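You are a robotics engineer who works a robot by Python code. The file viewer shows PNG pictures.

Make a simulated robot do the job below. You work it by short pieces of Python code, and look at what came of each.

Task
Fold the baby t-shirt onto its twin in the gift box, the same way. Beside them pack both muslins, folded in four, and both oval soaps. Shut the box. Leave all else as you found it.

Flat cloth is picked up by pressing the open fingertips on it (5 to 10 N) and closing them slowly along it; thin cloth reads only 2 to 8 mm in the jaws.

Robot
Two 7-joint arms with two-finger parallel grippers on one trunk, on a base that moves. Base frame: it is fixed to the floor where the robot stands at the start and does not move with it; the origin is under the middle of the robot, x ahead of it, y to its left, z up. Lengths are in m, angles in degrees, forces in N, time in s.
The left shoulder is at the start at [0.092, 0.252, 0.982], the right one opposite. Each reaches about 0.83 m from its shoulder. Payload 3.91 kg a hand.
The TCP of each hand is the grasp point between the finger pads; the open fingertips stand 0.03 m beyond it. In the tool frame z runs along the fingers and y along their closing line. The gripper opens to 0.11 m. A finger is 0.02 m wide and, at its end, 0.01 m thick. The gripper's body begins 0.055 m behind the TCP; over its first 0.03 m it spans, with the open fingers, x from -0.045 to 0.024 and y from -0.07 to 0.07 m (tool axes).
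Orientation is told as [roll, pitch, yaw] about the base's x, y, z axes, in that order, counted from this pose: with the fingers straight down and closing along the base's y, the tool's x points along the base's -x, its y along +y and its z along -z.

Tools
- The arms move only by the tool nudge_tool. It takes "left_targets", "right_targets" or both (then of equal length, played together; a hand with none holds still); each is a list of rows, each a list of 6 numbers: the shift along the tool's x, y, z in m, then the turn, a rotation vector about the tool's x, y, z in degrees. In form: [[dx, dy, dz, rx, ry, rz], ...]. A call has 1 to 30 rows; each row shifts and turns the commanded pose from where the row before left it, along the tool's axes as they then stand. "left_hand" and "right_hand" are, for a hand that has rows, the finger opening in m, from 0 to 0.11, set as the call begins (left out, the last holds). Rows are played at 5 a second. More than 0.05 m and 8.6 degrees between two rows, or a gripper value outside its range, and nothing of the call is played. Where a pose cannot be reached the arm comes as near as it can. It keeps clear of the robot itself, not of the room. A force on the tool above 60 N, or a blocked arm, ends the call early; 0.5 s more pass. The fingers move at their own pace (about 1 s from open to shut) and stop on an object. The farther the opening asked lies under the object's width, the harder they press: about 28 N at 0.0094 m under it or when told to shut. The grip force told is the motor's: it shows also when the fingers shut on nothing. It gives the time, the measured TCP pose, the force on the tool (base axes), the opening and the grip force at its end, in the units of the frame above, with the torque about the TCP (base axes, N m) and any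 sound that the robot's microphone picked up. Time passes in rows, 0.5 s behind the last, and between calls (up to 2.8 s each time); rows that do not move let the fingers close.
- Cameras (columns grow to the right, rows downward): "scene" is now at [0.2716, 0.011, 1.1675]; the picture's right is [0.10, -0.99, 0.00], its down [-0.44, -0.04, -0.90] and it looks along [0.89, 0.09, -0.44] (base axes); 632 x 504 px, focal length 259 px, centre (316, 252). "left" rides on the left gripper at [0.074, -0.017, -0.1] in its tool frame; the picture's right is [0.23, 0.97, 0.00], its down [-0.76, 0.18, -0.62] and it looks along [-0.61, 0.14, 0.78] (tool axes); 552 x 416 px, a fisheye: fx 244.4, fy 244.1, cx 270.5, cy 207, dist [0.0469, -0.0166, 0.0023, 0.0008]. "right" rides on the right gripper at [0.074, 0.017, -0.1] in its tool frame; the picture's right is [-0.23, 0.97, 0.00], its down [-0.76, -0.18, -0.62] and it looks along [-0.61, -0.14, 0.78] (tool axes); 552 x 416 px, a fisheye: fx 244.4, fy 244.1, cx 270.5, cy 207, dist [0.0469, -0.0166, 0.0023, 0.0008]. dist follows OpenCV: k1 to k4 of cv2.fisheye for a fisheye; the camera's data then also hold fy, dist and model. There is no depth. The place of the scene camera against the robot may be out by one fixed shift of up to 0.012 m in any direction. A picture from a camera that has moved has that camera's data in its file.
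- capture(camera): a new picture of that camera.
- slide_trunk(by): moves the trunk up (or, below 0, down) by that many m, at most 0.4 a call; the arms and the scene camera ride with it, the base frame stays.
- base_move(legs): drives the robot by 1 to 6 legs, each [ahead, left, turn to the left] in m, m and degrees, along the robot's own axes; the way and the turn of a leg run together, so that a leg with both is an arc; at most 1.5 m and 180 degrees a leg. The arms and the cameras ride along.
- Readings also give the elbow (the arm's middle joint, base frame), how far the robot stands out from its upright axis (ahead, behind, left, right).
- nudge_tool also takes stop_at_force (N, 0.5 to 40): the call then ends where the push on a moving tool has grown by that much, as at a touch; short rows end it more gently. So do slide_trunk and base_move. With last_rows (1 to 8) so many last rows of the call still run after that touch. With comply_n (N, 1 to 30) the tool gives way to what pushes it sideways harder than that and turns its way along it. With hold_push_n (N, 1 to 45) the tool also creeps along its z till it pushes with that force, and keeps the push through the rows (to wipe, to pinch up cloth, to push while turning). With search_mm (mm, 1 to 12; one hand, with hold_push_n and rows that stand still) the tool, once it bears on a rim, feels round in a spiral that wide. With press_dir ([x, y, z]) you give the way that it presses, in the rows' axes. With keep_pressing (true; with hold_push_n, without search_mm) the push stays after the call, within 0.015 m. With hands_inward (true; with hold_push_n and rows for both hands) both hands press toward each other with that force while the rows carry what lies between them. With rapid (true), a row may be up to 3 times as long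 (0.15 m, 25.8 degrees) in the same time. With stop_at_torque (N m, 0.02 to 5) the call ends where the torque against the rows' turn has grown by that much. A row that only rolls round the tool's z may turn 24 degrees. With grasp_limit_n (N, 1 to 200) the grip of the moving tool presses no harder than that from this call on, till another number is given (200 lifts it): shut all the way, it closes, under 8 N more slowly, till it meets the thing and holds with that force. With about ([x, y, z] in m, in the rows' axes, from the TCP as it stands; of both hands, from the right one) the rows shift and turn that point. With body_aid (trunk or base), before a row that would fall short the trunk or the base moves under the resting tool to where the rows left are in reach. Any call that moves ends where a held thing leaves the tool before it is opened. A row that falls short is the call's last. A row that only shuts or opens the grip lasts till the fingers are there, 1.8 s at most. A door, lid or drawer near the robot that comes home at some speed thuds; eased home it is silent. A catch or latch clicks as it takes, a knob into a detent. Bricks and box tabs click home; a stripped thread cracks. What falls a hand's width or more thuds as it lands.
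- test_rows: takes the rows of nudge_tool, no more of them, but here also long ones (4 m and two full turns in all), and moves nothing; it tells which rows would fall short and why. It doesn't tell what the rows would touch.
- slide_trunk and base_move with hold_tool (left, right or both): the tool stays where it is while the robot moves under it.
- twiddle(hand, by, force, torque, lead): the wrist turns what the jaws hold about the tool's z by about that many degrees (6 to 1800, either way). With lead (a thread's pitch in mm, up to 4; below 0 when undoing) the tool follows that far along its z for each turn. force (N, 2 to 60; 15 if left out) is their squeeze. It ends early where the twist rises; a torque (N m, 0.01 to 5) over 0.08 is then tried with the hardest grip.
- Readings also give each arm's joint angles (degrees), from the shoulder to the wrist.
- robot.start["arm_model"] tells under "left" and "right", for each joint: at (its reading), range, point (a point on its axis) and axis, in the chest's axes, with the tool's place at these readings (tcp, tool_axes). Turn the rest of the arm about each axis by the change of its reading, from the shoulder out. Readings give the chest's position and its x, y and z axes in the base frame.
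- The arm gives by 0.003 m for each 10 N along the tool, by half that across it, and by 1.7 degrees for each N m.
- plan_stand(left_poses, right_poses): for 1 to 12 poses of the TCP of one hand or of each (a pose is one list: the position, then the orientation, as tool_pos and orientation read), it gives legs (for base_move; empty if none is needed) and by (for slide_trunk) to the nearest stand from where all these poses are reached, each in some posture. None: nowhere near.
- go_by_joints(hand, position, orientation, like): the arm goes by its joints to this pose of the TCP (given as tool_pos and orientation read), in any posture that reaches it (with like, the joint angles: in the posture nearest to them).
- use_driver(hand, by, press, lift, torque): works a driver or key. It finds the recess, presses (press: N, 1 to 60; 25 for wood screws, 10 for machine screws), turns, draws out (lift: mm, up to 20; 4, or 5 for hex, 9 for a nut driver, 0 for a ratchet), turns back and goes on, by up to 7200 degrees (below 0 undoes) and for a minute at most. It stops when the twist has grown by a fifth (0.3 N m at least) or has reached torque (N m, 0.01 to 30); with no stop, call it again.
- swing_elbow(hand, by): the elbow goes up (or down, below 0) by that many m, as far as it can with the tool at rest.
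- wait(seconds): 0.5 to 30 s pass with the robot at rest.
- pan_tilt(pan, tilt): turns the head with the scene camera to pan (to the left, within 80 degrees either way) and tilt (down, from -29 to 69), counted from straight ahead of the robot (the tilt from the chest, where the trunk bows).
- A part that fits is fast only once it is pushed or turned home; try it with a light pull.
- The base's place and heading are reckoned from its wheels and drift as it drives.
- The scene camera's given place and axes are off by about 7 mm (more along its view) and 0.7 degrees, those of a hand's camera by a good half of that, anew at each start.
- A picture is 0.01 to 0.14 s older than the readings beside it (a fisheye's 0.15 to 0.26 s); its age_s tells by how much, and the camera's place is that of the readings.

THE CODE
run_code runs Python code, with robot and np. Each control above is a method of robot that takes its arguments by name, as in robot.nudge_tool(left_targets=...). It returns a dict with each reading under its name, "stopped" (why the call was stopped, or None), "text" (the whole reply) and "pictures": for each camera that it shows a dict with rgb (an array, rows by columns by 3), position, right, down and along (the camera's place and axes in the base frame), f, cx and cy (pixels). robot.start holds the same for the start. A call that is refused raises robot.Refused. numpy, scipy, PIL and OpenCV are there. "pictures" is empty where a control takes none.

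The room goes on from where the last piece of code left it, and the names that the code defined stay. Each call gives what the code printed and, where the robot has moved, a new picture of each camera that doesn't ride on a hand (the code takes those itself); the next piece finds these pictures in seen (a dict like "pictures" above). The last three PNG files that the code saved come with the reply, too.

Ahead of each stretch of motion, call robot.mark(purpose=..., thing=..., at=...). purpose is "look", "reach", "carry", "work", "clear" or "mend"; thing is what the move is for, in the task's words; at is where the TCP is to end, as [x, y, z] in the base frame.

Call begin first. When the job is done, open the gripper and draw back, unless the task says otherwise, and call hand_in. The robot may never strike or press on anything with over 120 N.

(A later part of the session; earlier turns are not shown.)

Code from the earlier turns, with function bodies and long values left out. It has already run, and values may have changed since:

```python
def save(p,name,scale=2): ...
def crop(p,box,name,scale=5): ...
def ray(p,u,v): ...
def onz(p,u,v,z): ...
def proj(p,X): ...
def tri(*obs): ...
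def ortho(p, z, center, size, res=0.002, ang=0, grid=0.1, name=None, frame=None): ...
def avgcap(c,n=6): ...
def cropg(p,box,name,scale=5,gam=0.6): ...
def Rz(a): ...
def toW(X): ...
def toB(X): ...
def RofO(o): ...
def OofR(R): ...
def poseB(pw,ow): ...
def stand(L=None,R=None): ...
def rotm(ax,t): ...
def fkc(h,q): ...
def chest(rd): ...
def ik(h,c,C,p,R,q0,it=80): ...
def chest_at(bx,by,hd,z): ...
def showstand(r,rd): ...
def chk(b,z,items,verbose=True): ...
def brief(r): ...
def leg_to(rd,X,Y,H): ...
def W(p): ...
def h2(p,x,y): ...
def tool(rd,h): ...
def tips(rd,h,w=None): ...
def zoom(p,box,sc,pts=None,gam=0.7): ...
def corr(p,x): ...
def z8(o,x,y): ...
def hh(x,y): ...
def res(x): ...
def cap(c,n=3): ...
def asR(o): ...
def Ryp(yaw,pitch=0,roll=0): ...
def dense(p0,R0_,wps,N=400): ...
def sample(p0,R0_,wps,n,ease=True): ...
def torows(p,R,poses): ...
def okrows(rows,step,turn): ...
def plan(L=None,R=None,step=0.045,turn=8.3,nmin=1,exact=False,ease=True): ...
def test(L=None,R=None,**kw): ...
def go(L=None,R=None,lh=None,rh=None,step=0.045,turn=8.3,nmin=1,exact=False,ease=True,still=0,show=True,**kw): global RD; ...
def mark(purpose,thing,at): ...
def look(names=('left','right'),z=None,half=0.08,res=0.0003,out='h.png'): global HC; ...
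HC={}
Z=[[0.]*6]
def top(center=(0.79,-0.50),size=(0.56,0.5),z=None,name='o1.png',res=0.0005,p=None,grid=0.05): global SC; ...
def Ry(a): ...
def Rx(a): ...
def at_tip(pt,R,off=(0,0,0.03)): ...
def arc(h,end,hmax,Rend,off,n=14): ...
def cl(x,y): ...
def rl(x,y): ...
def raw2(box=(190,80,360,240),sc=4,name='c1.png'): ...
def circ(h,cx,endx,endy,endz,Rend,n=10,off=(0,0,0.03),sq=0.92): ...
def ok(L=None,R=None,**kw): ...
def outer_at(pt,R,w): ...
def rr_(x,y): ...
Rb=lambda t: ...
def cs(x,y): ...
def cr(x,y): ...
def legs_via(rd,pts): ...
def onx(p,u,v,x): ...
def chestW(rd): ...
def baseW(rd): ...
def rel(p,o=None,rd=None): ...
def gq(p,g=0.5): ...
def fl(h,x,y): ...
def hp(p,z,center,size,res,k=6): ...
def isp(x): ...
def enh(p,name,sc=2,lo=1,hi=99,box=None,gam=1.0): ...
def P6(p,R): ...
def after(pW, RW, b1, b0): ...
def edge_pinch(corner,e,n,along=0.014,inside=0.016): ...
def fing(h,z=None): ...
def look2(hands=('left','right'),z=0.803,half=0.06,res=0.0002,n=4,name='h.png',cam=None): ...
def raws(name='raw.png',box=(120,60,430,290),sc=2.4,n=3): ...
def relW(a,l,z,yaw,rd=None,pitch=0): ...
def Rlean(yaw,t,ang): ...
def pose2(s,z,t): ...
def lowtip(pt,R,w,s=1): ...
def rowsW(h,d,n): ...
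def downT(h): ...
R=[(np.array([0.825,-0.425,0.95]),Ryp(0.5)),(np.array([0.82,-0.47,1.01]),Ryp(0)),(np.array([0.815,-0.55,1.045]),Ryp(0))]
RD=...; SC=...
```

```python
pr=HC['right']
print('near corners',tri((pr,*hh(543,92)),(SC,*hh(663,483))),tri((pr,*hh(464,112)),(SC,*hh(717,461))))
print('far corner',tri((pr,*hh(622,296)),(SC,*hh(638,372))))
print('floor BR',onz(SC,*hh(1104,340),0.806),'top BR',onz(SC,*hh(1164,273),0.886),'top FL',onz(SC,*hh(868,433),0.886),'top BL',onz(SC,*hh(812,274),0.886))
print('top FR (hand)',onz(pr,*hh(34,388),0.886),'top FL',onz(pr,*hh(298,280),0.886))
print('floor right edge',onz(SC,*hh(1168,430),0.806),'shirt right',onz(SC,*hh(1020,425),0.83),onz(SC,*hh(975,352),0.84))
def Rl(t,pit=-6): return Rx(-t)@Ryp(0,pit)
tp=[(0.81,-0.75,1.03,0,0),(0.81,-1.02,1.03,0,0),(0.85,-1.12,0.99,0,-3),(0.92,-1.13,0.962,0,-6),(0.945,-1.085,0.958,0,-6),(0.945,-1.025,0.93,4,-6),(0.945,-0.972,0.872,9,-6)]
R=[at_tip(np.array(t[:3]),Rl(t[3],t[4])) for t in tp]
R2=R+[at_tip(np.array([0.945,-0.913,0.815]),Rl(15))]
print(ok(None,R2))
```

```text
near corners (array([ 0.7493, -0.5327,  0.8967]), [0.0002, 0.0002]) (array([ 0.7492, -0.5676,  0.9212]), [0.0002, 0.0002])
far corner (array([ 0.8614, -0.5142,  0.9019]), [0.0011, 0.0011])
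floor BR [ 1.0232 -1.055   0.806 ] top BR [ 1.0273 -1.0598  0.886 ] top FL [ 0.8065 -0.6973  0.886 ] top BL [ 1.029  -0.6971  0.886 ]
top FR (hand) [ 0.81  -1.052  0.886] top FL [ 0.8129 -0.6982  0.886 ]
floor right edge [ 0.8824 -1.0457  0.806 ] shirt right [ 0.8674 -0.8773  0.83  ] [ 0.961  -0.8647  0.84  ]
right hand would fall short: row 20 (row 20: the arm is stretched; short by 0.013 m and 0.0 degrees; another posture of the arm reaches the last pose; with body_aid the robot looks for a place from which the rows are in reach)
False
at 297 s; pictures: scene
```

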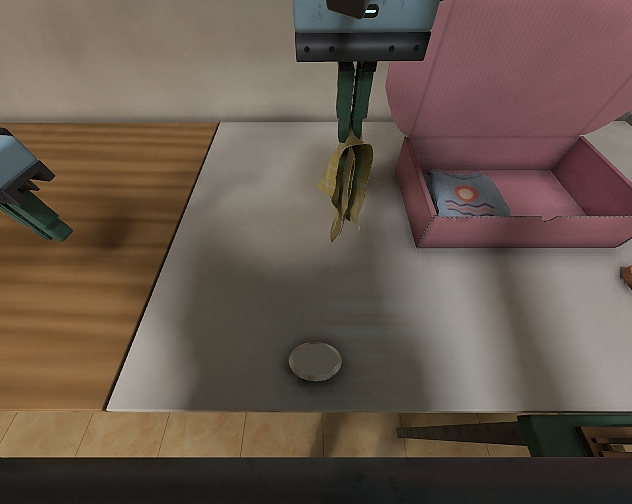

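```python
tp=[(0.81,-0.75,1.03,5,0),(0.81,-1.02,1.028,12,-2),(0.86,-1.11,0.99,15,-6),(0.92,-1.115,0.962,15,-8),(0.947,-1.075,0.958,15,-8),(0.95,-1.025,0.93,15,-7),(0.95,-0.975,0.875,15,-6)]
R=[at_tip(np.array(t[:3]),Rl(t[3],t[4])) for t in tp]
R2=R+[at_tip(np.array([0.95,-0.913,0.815]),Rl(15))]
if ok(None,R2):
    mark('carry','yellow muslin',R2[-1][0])
    RD=go(None,R[:4],step=0.035)
    print(toW(RD['right_elbow']))
    SC=cap('scene',3); HC['right']=cap('right',3)
    enh(SC,'s.png',sc=4,box=(372,60,632,280)); save(HC['right'],'r.png')
```

```text
l W[ 0.74   -0.1704  0.9563] o[-0.2  0.1 -9.6] F[ 0.4 -0.  -0.2] w 0.0078 f 0.1
r W[ 0.9148 -1.1075  0.991 ] o[-15.1  -7.6   1.6] F[-0.5  0.1 -0.3] w 0.0025 f 28.1
t 302.4 base W[ 0.2983 -0.5142] 0.1 chest z 1.054 stopped: None
right joints allow a turn about the tool's z of: [180.0, -160.0]
[ 0.5914 -1.0162  1.1039]
at 303 s; pictures: scene, s.png, r.png
```

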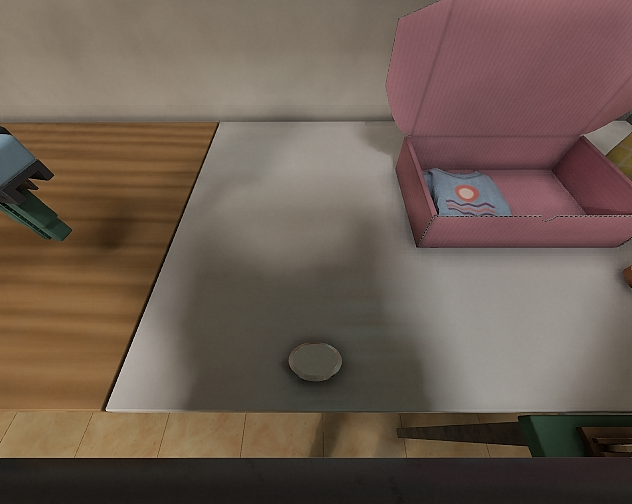

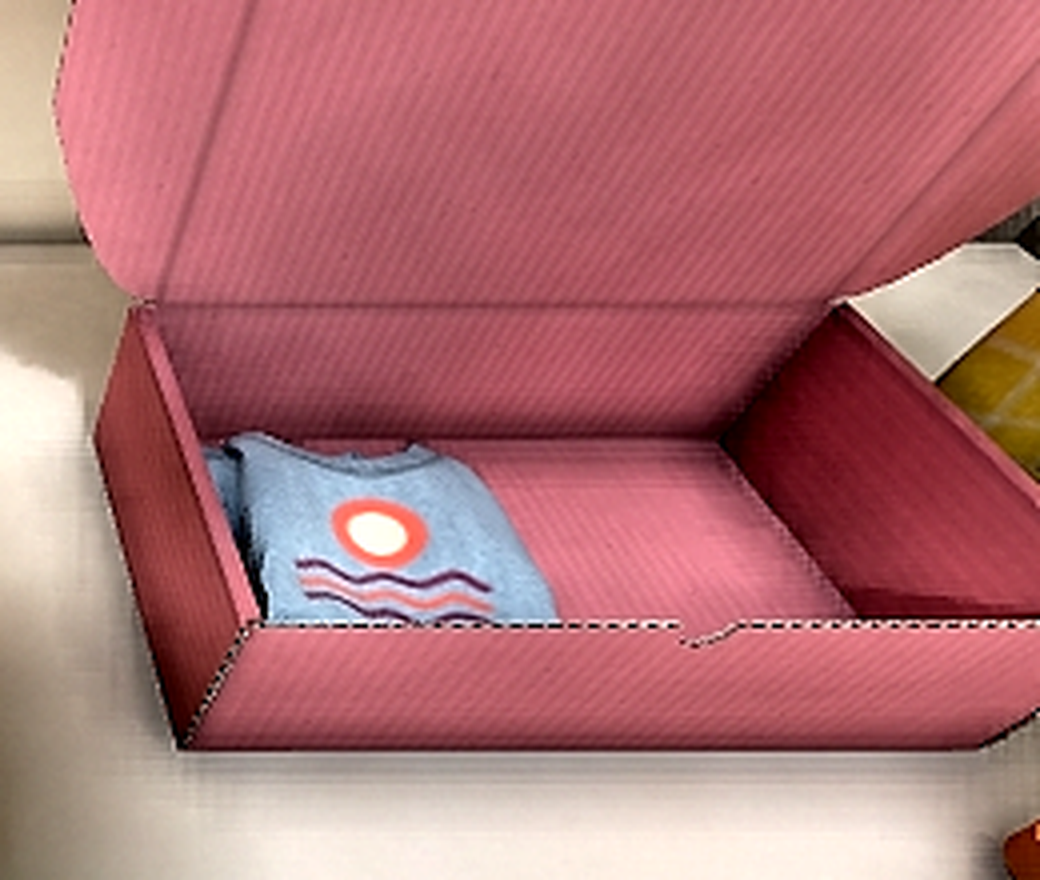

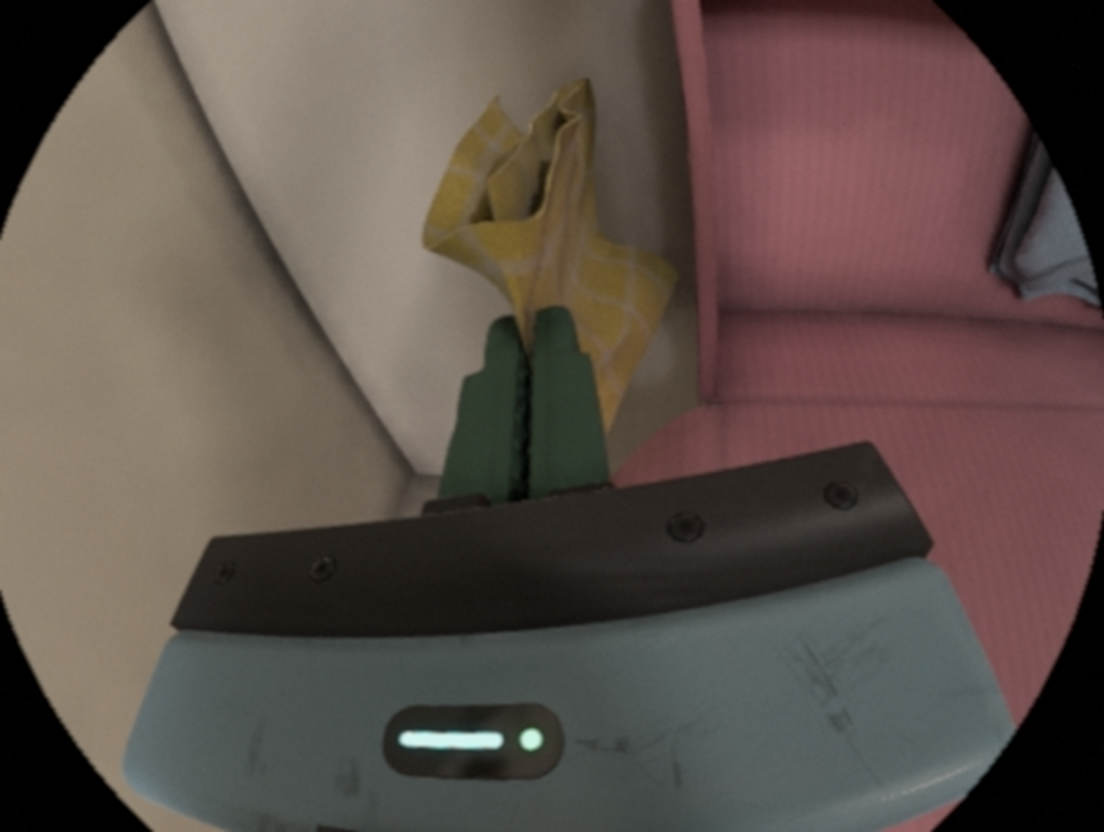

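```python
RD=go(None,R[4:],step=0.02)
SC=cap('scene',3); HC['right']=cap('right',3)
enh(SC,'s.png',sc=4,box=(372,60,632,280)); save(HC['right'],'r.png')
```

```text
l W[ 0.7399 -0.1703  0.9565] o[-0.3  0.  -9.6] F[ 0.1  0.2 -0.1] w 0.0078 f 0.0
r W[ 0.9466 -0.9667  0.9037] o[-14.9  -6.1   2.1] F[-0.6  0.5 -0.5] w 0.0025 f 27.6
t 306.1 base W[ 0.2983 -0.5142] 0.1 chest z 1.053 stopped: None
right joints allow a turn about the tool's z of: [150.0, -190.0]
at 306 s; pictures: scene, s.png, r.png
```

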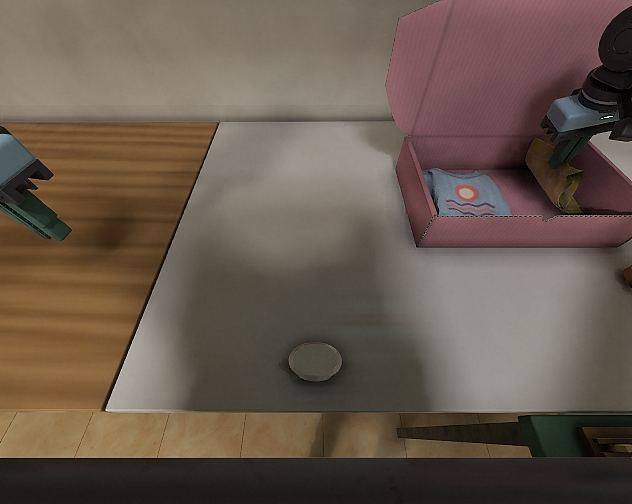

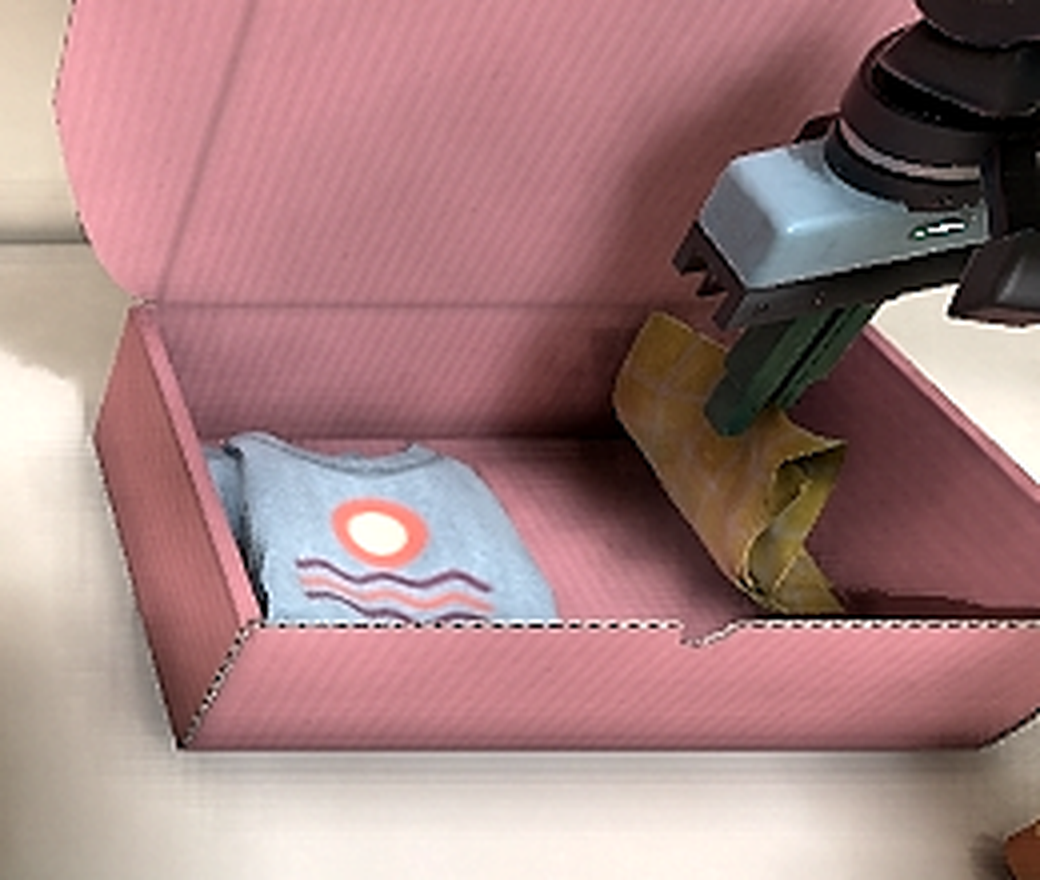

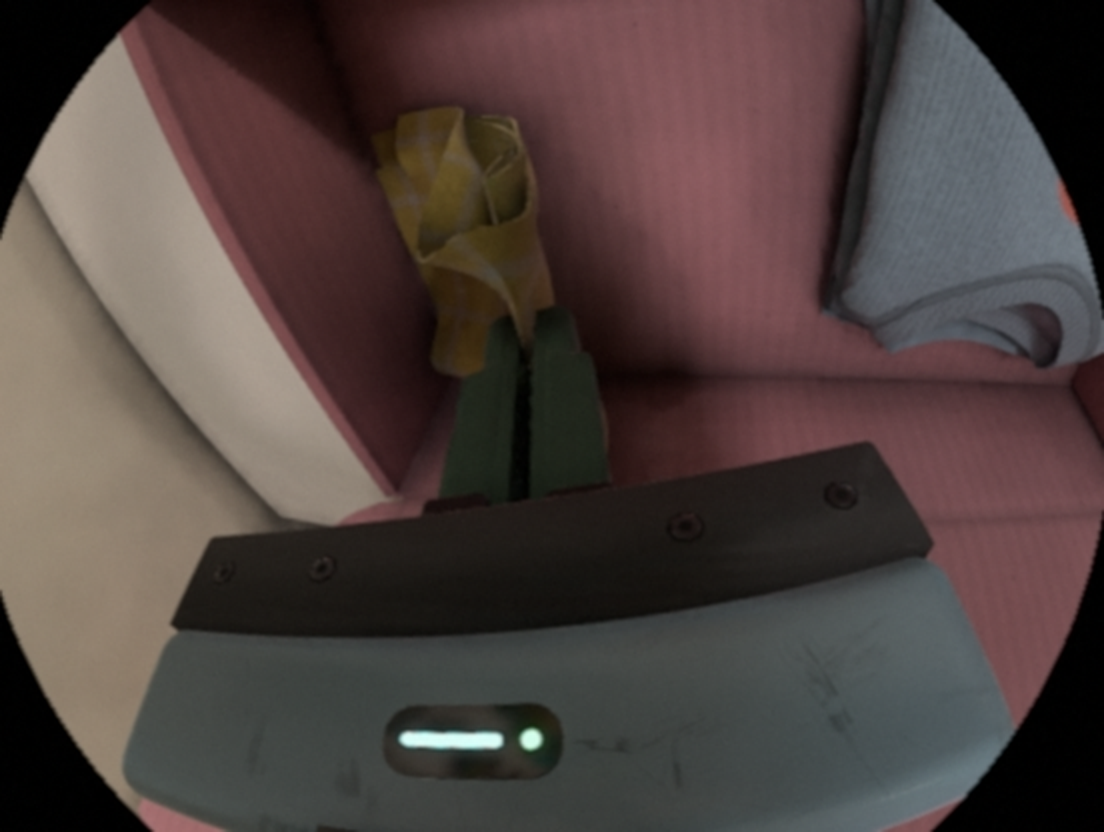

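```python
R=[at_tip(np.array([0.95,-0.945,0.853]),Rl(16)),at_tip(np.array([0.95,-0.918,0.832]),Rl(18)),at_tip(np.array([0.95,-0.912,0.822]),Rl(18))]
if ok(None,R):
    RD=go(None,R,step=0.015)
SC=cap('scene',3); HC['right']=cap('right',5)
enh(SC,'s.png',sc=4,box=(372,60,632,280)); enh(HC['right'],'r.png',sc=3,box=(60,0,460,270),gam=0.8)
```

```text
l W[ 0.7397 -0.1704  0.9565] o[-0.3  0.  -9.6] F[ 0.3  0.  -0.2] w 0.0078 f 0.1
r W[ 0.9471 -0.9031  0.8507] o[-18.5  -5.7   1.6] F[-0.5  0.1  0. ] w 0.0027 f 28.2
t 308.3 base W[ 0.2983 -0.5142] 0.1 chest z 1.053 stopped: None
right joints allow a turn about the tool's z of: [140.0, -200.0]
at 308 s; pictures: scene, s.png, r.png
```

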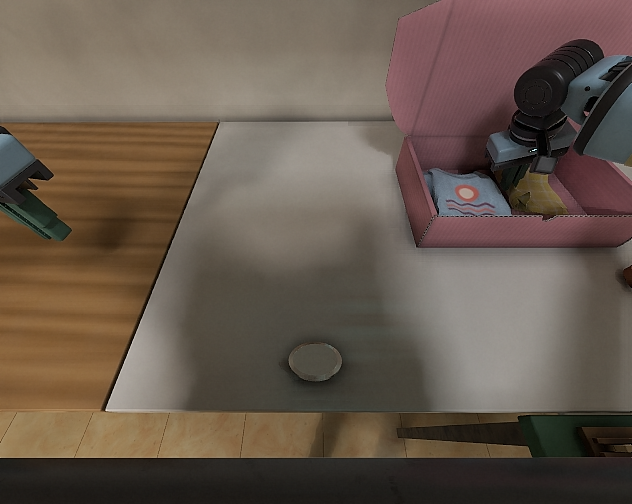

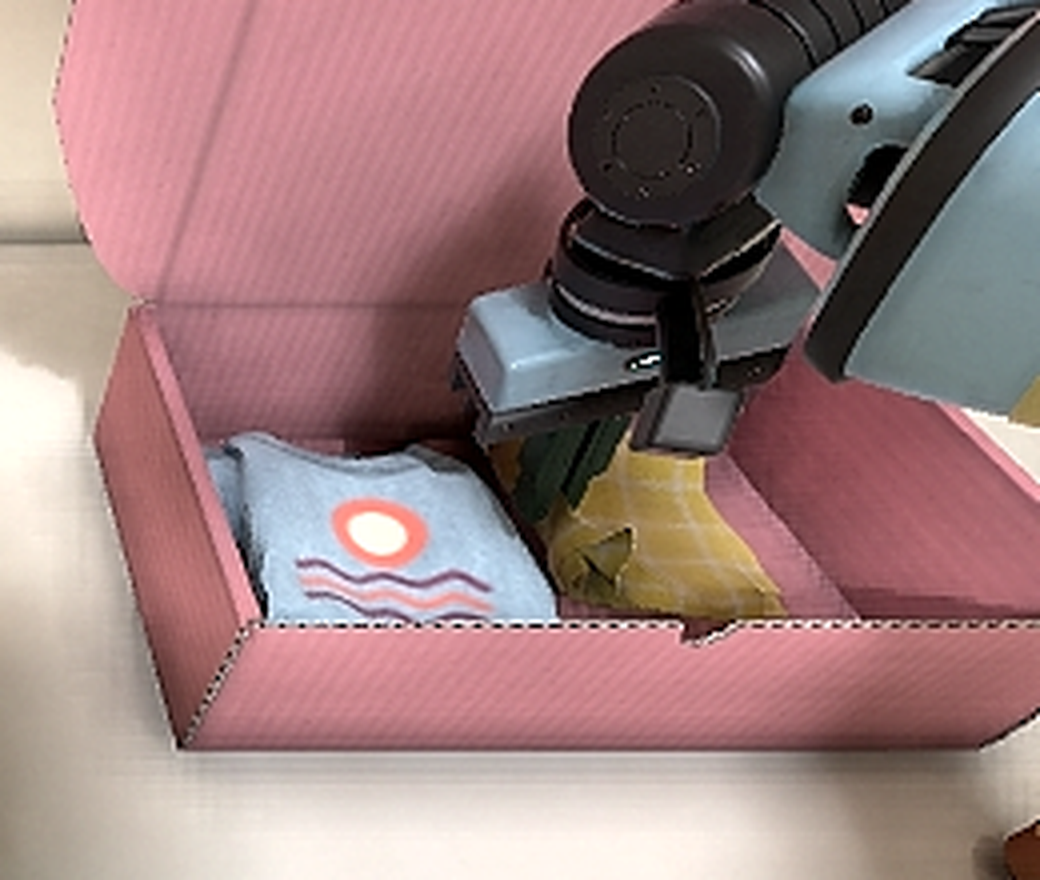

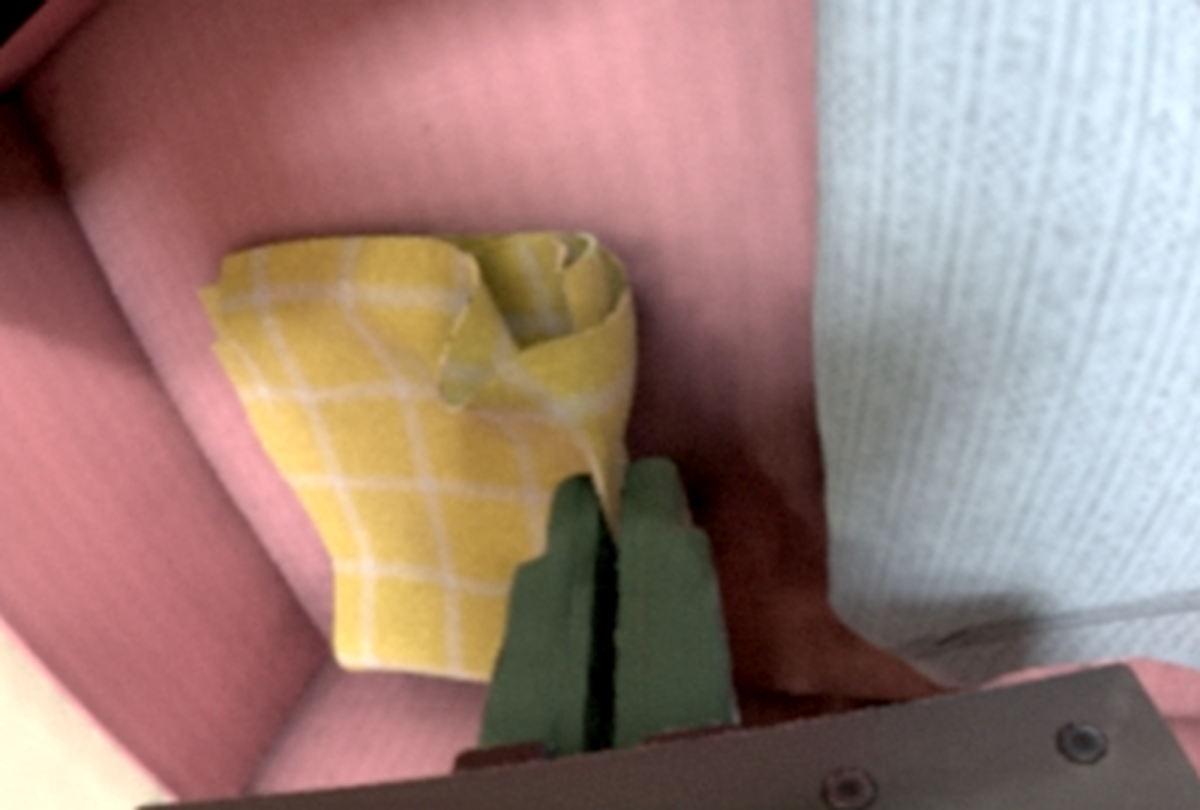

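```python
mark('clear','yellow muslin',[0.93,-0.92,0.95])
R=[at_tip(np.array([0.95,-0.911,0.820]),Rl(18))]
RD=go(None,R,nmin=2,rh=0.014,show=False)
R=[at_tip(np.array(p),Rl(t)) for p,t in (([0.95,-0.899,0.822],16),([0.95,-0.892,0.835],12),([0.95,-0.888,0.865],8),([0.945,-0.91,0.92],0))]
if ok(None,R):
    RD=go(None,R,step=0.015)
SC=cap('scene',5); HC['right']=cap('right',5)
enh(SC,'s.png',sc=4,box=(372,60,632,280)); enh(HC['right'],'r.png',sc=3,box=(60,0,460,270),gam=0.8)
ortho(HC['right'],0.812,(0.915,-0.94),(0.28,0.28),res=0.0003,grid=0.02,name='o1.png')
```

```text
l W[ 0.7398 -0.1702  0.9564] o[-0.3  0.  -9.6] F[0.4 0.1 0.1] w 0.0078 f 0.1
r W[ 0.9421 -0.9098  0.9492] o[-0.1 -6.  -0.2] F[-0.5  0.3  0. ] w 0.0137 f 0.1
t 311.8 base W[ 0.2983 -0.5142] 0.1 chest z 1.055 stopped: None
right joints allow a turn about the tool's z of: [150.0, -190.0]
at 312 s; pictures: scene, s.png, r.png, o1.png
```

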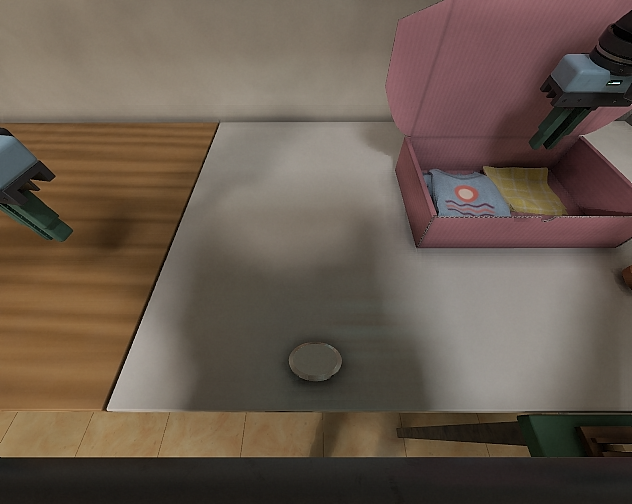

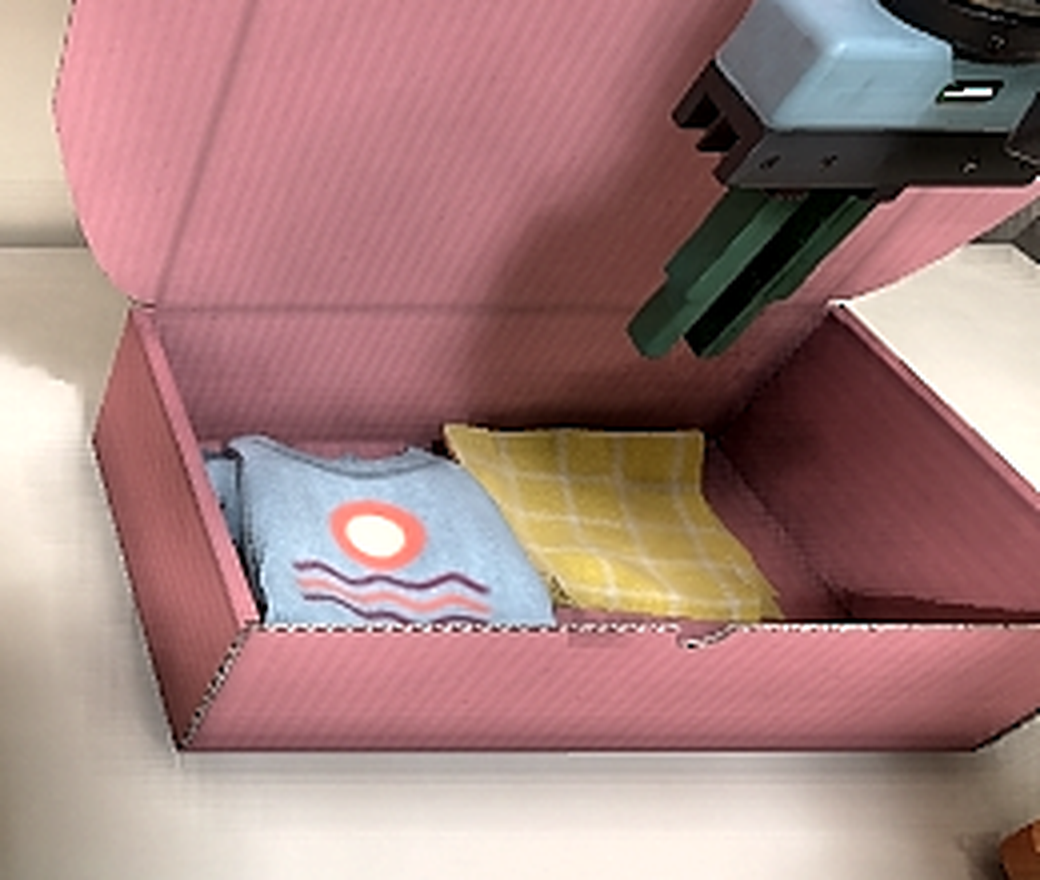

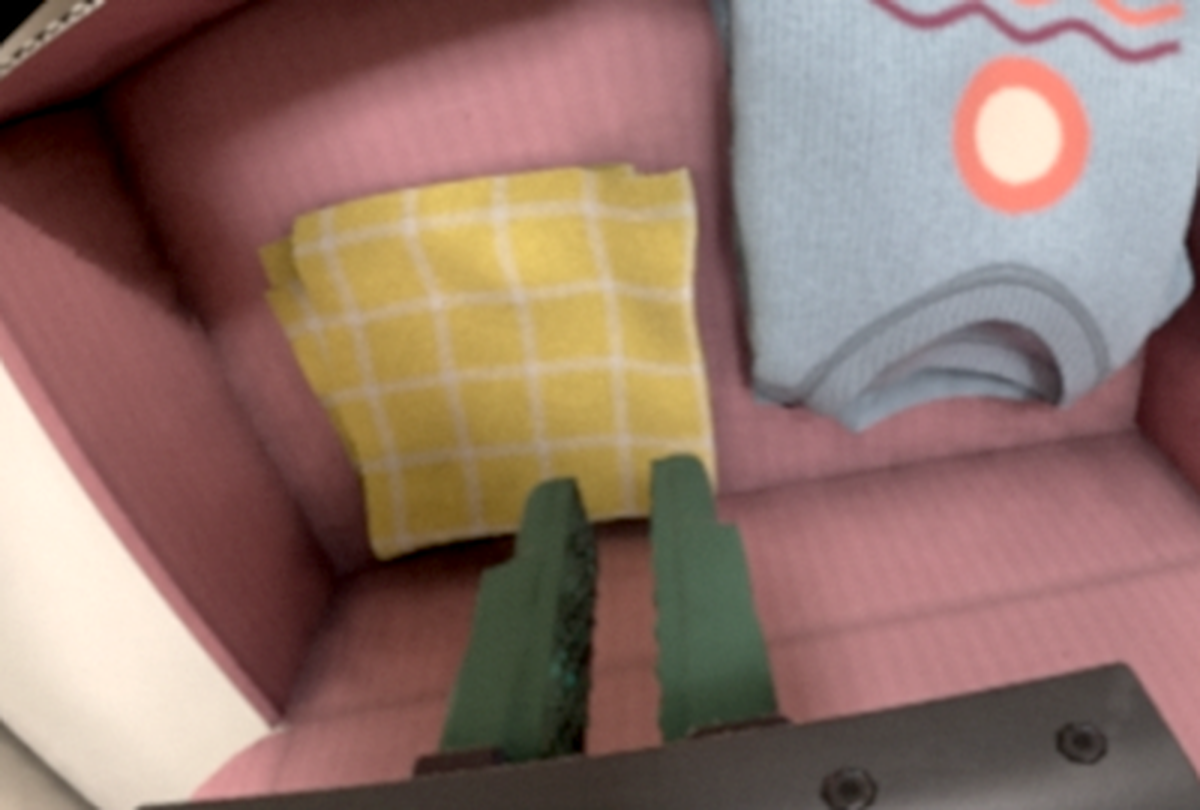

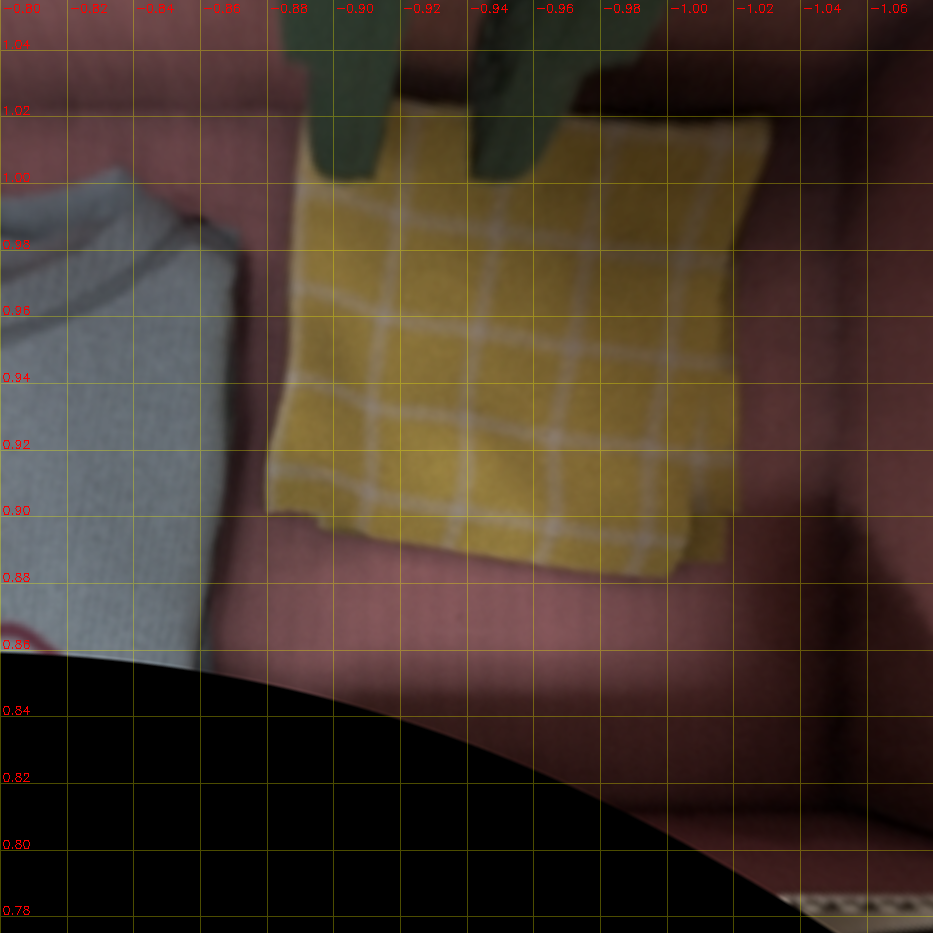

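```python
R=[(np.array([0.86,-0.84,0.99]),Ryp(0,-4)),relW(0.50,-0.17,1.02,0,pitch=-10)]
L=[relW(0.44,0.27,1.02,-10)]
if ok(L,R):
    mark('reach','green muslin',[-0.15,-1.06,1.02])
    RD=go(L,R,rh=0.04,lh=0.034,show=False)
    RD=robot.base_move(legs=legs_via(RD,[(0.14,-0.48,-35),(-0.02,-0.56,-90)])); brief(RD)
    SC=cap('scene',6); HC['right']=cap('right',4)
    save(SC,'s.png'); save(HC['right'],'r.png')
```

```text
l W[ 0.2424 -0.9963  1.0199] o[  0.4   0.3 -99.8] F[-0.2 -0.2 -0.1] w 0.0336 f 0.1
r W[-0.1966 -1.0591  1.021 ] o[  0.3  -9.9 -89.6] F[0.1 0.7 0.1] w 0.0395 f 0.0
t 318.4 base W[-0.0266 -0.5606] -89.6 chest z 1.055 stopped: None
at 318 s; pictures: scene, s.png, r.png
```

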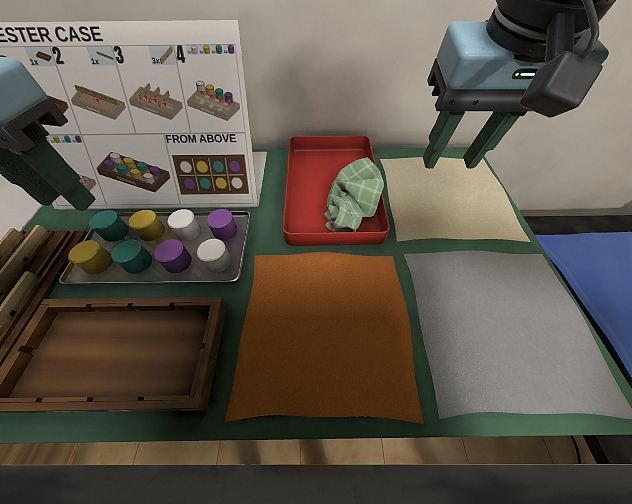

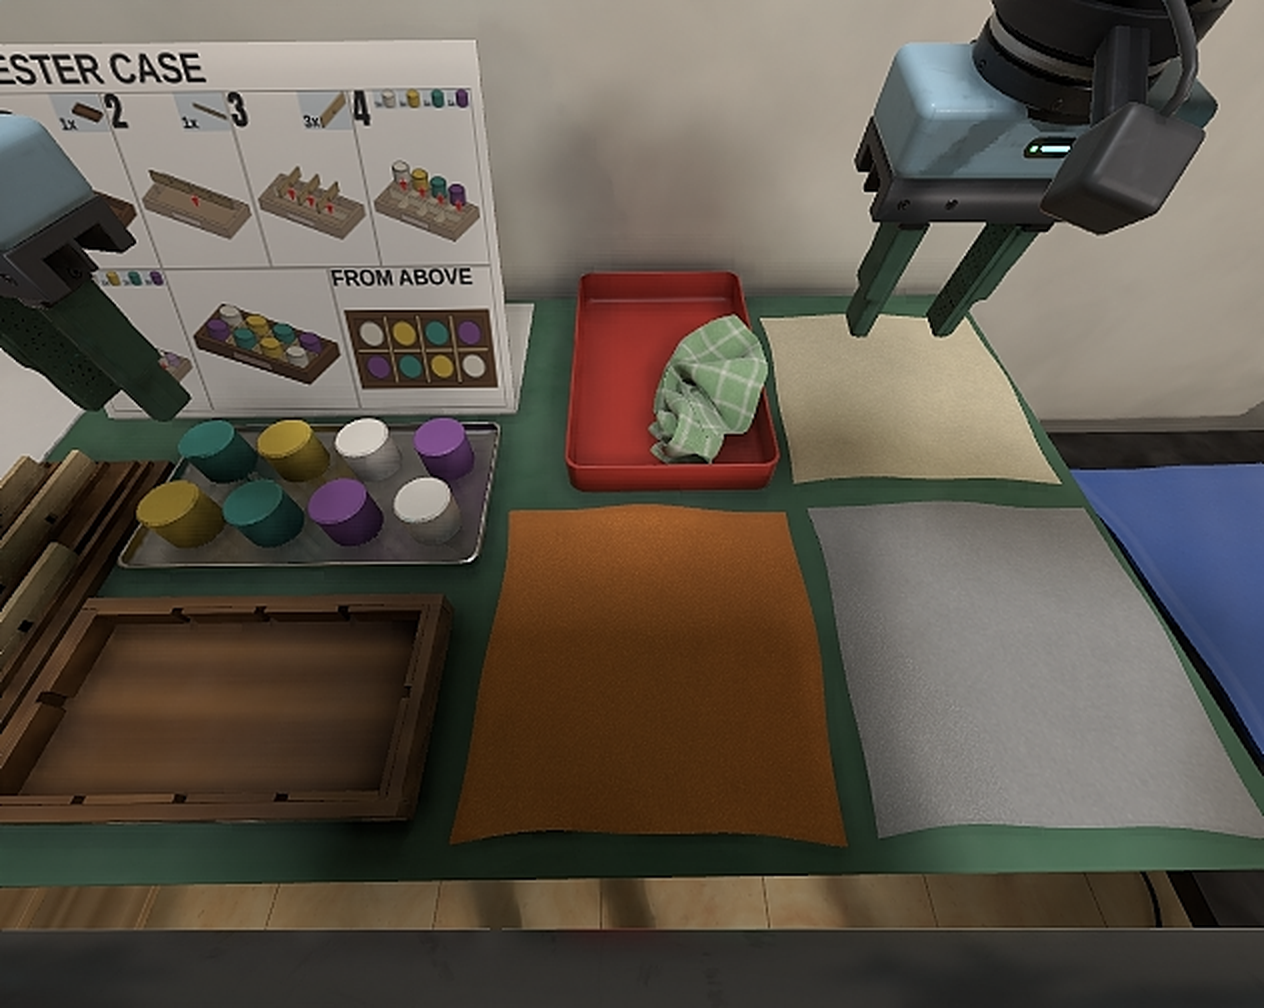

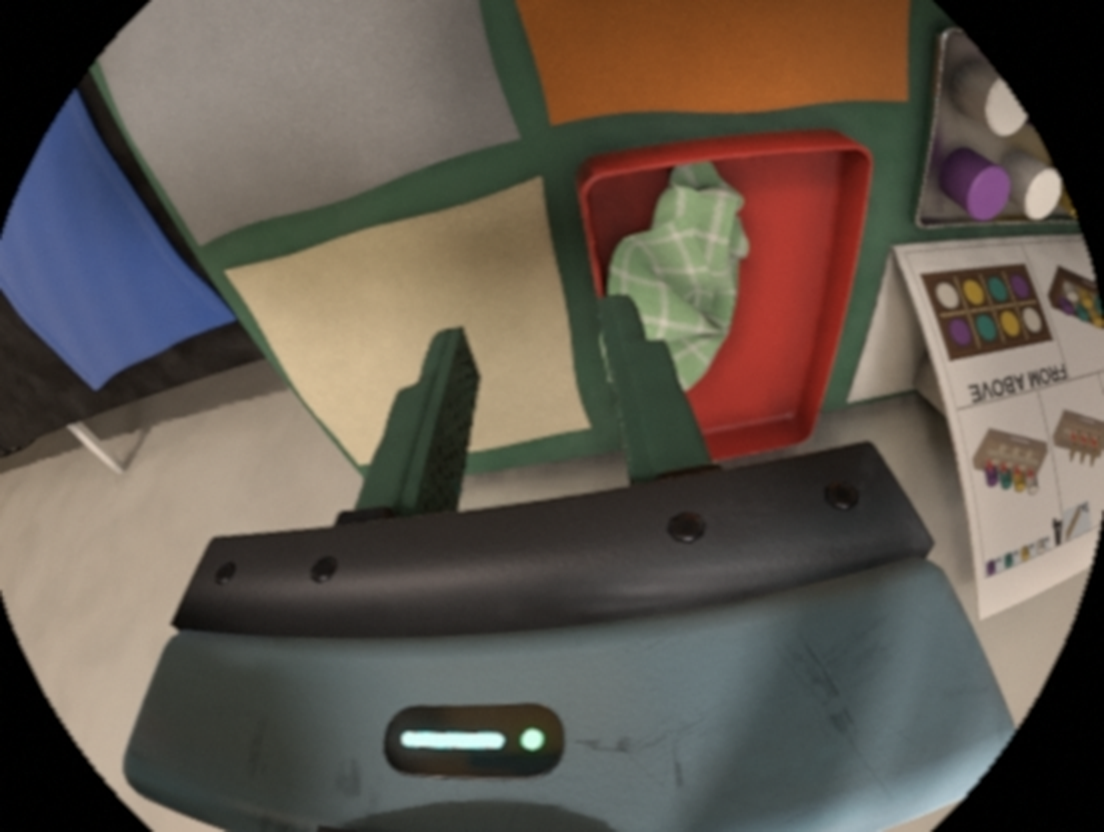

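```python
print(tri((HC['right'],*hh(688,389)),(SC,*hh(735,316))), tri((HC['right'],*hh(545,178)),(SC,*hh(793,482))))
R=[(np.array([-0.13,-1.17,1.0]),Ryp(-90,-8)),(np.array([-0.115,-1.235,0.965]),Ryp(-90,-8))]
if ok(None,R):
    RD=go(None,R)
    SC=cap('scene',8); HC['right']=cap('right',10)
    enh(SC,'s.png',sc=10,box=(300,140,410,250)); enh(HC['right'],'r.png',sc=5,box=(140,0,400,230),gam=0.9)
```

```text
(array([-0.122 , -1.2171,  0.8859]), [0.001, 0.001]) (array([-0.1883, -1.102 ,  0.772 ]), [0.0036, 0.0036])
l W[ 0.2432 -0.9956  1.0197] o[  0.3   0.2 -99.9] F[-0.1 -0.   0.1] w 0.0336 f 0.2
r W[-0.1146 -1.2345  0.9652] o[ -0.2  -8.  -89.9] F[0.7 0.4 0. ] w 0.0395 f 0.0
t 320.2 base W[-0.0263 -0.5607] -89.6 chest z 1.056 stopped: None
right joints allow a turn about the tool's z of: [130.0, -210.0]
at 320 s; pictures: scene, s.png, r.png
```

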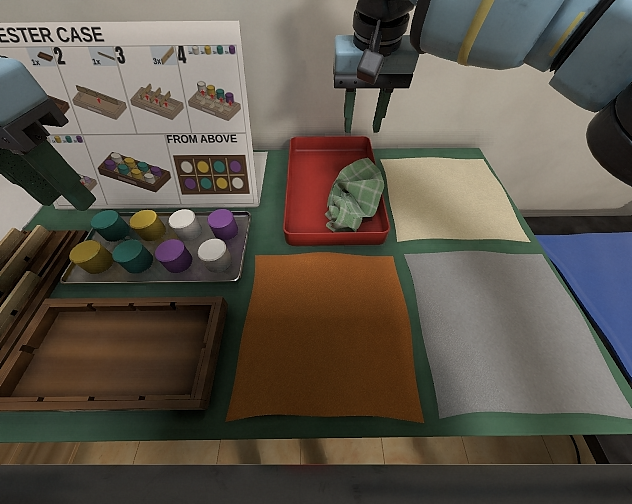

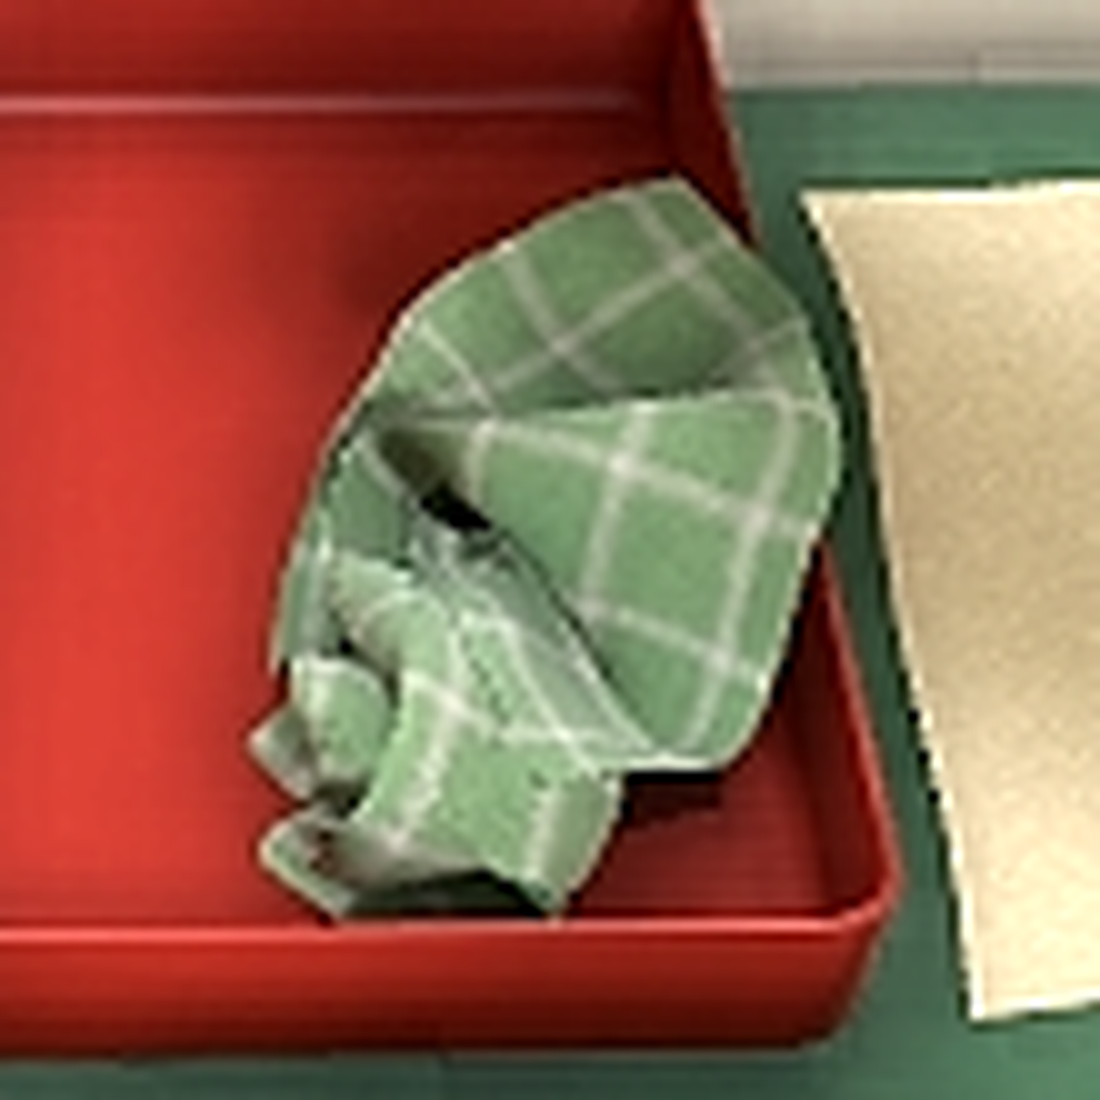

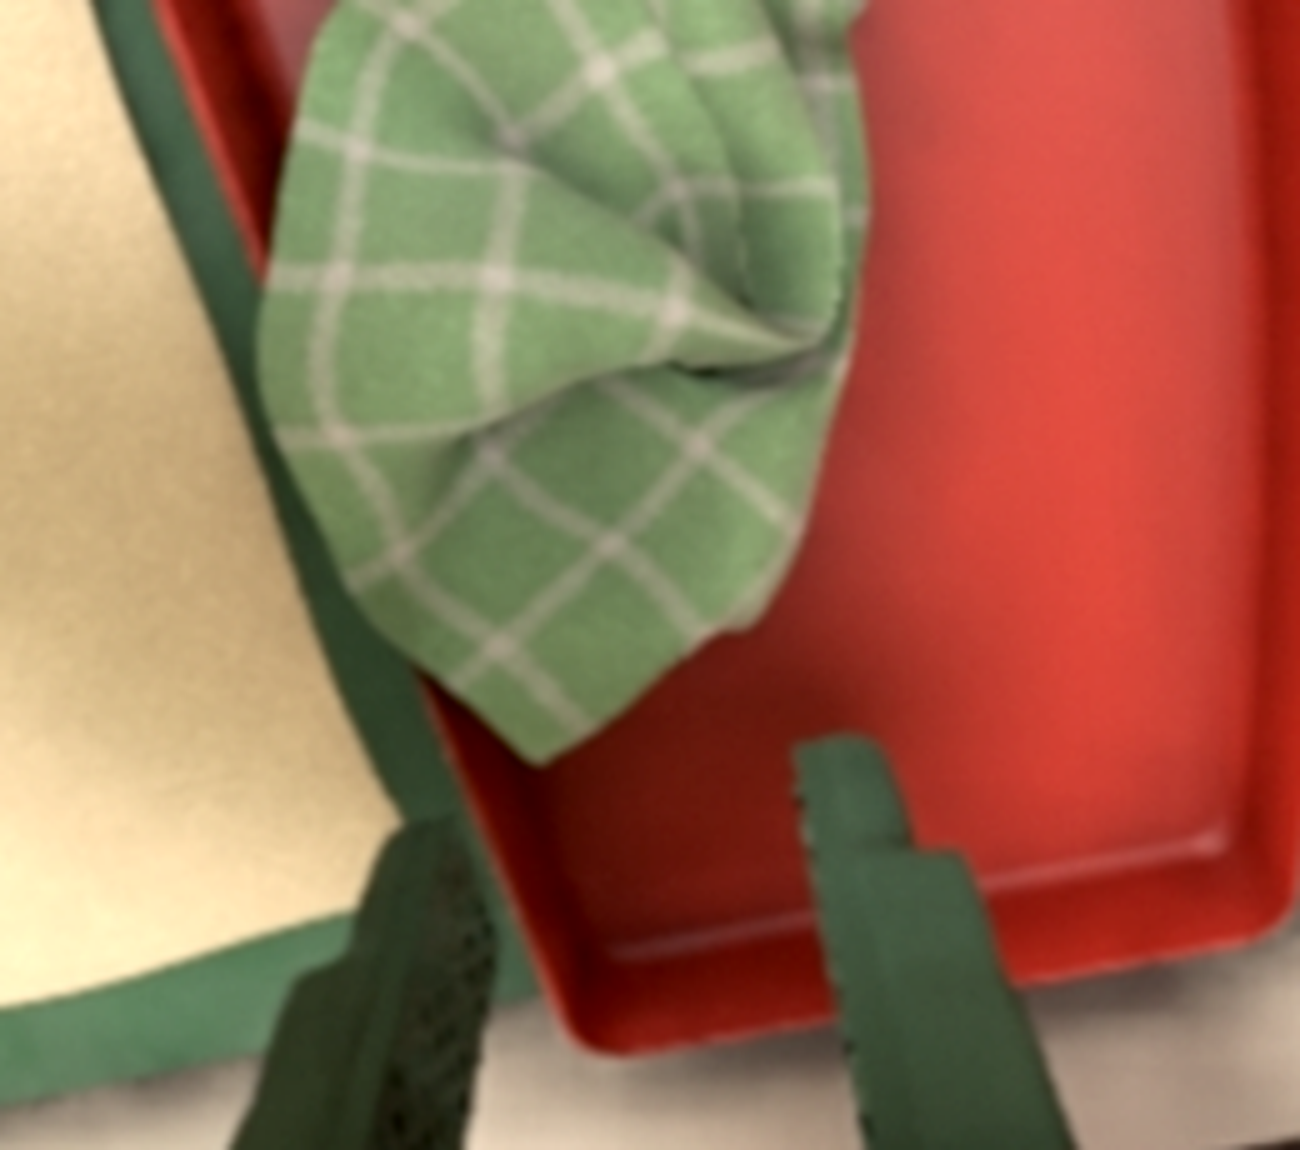

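```python
pr=HC['right']
rc=lambda x,y:(pr,140+x/5,y/5); sc=lambda x,y:(SC,300+x/10,140+y/10)
print('corner',tri(rc(538,765),sc(680,178)))
print('x1',tri(rc(500,650),sc(685,265)))
print('x2',tri(rc(610,545),sc(560,350)))
print('edgeA',tri(rc(700,640),sc(505,250)))
print('edgeB',tri(rc(350,590),sc(805,325)))
print('x3',tri(rc(340,277),sc(757,522)))
print('rim far right',tri(rc(590,1045),(SC,*hh(738,274))), 'rim at cloth',onz(*rc(425,680),0.843),onz(*sc(750,245),0.843))
print('cream corner',tri(rc(402,822),sc(803,192)), onz(*sc(803,192),0.803),onz(*rc(402,822),0.803))
```

```text
corner (array([-0.1417, -1.2867,  0.8388]), [0.004, 0.004])
x1 (array([-0.1411, -1.2597,  0.8363]), [0.0049, 0.0049])
x2 (array([-0.1157, -1.2503,  0.8202]), [0.0056, 0.0056])
edgeA (array([-0.1029, -1.2709,  0.8306]), [0.0046, 0.0046])
edgeB (array([-0.164 , -1.2375,  0.8387]), [0.0054, 0.0054])
x3 (array([-0.1471, -1.181 ,  0.8343]), [0.005, 0.005])
rim far right (array([-0.154 , -1.3769,  0.8345]), [0.0038, 0.0038]) rim at cloth [-0.1608 -1.2589  0.843 ] [-0.1486 -1.2568  0.843 ]
cream corner (array([-0.1755, -1.2989,  0.8284]), [0.0067, 0.0067]) [-0.1782 -1.3314  0.803 ] [-0.1924 -1.3173  0.803 ]
at 320 s; pictures: none, as the robot has not moved
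```

```python
for z in (0.82,0.835,0.85):
    a,b,c=onz(*rc(500,650),z),onz(*rc(610,545),z),onz(*rc(400,552),z)
    print(z,'corner',onz(*rc(538,765),z),'x1',a,round(np.linalg.norm(a-b),4),round(np.linalg.norm(a-c),4),'rim',onz(*rc(500,880),z))
for t in (0,3,6):
    Rg=Rx(-t)@Ryp(0)
    R=[(np.array([-0.125,-1.26,0.93]),Ryp(-40,-3)),at_tip(np.array([-0.133,-1.272,0.875]),Rg),at_tip(np.array([-0.133,-1.272,0.807]),Rg)]
    print(t,ok(None,R))
```

```text
0.82 corner [-0.15   -1.2986  0.82  ] x1 [-0.1498 -1.2678  0.82  ] 0.0338 0.0306 rim [-0.1685 -1.329   0.82  ]
0.835 corner [-0.1466 -1.2891  0.835 ] x1 [-0.1464 -1.2603  0.835 ] 0.0316 0.0286 rim [-0.1639 -1.3175  0.835 ]
0.85 corner [-0.1432 -1.2796  0.85  ] x1 [-0.143  -1.2527  0.85  ] 0.0295 0.0266 rim [-0.1593 -1.3061  0.85  ]
right hand would fall short: row 11, 13 (row 11: the arm is stretched; short by 0.003 m and 4.0 degrees; the last pose is in reach with the trunk moved by -0.05 m; with body_aid the robot looks for a place from which the rows are in reach)
0 False
3 True
6 True
at 320 s; pictures: scene
```

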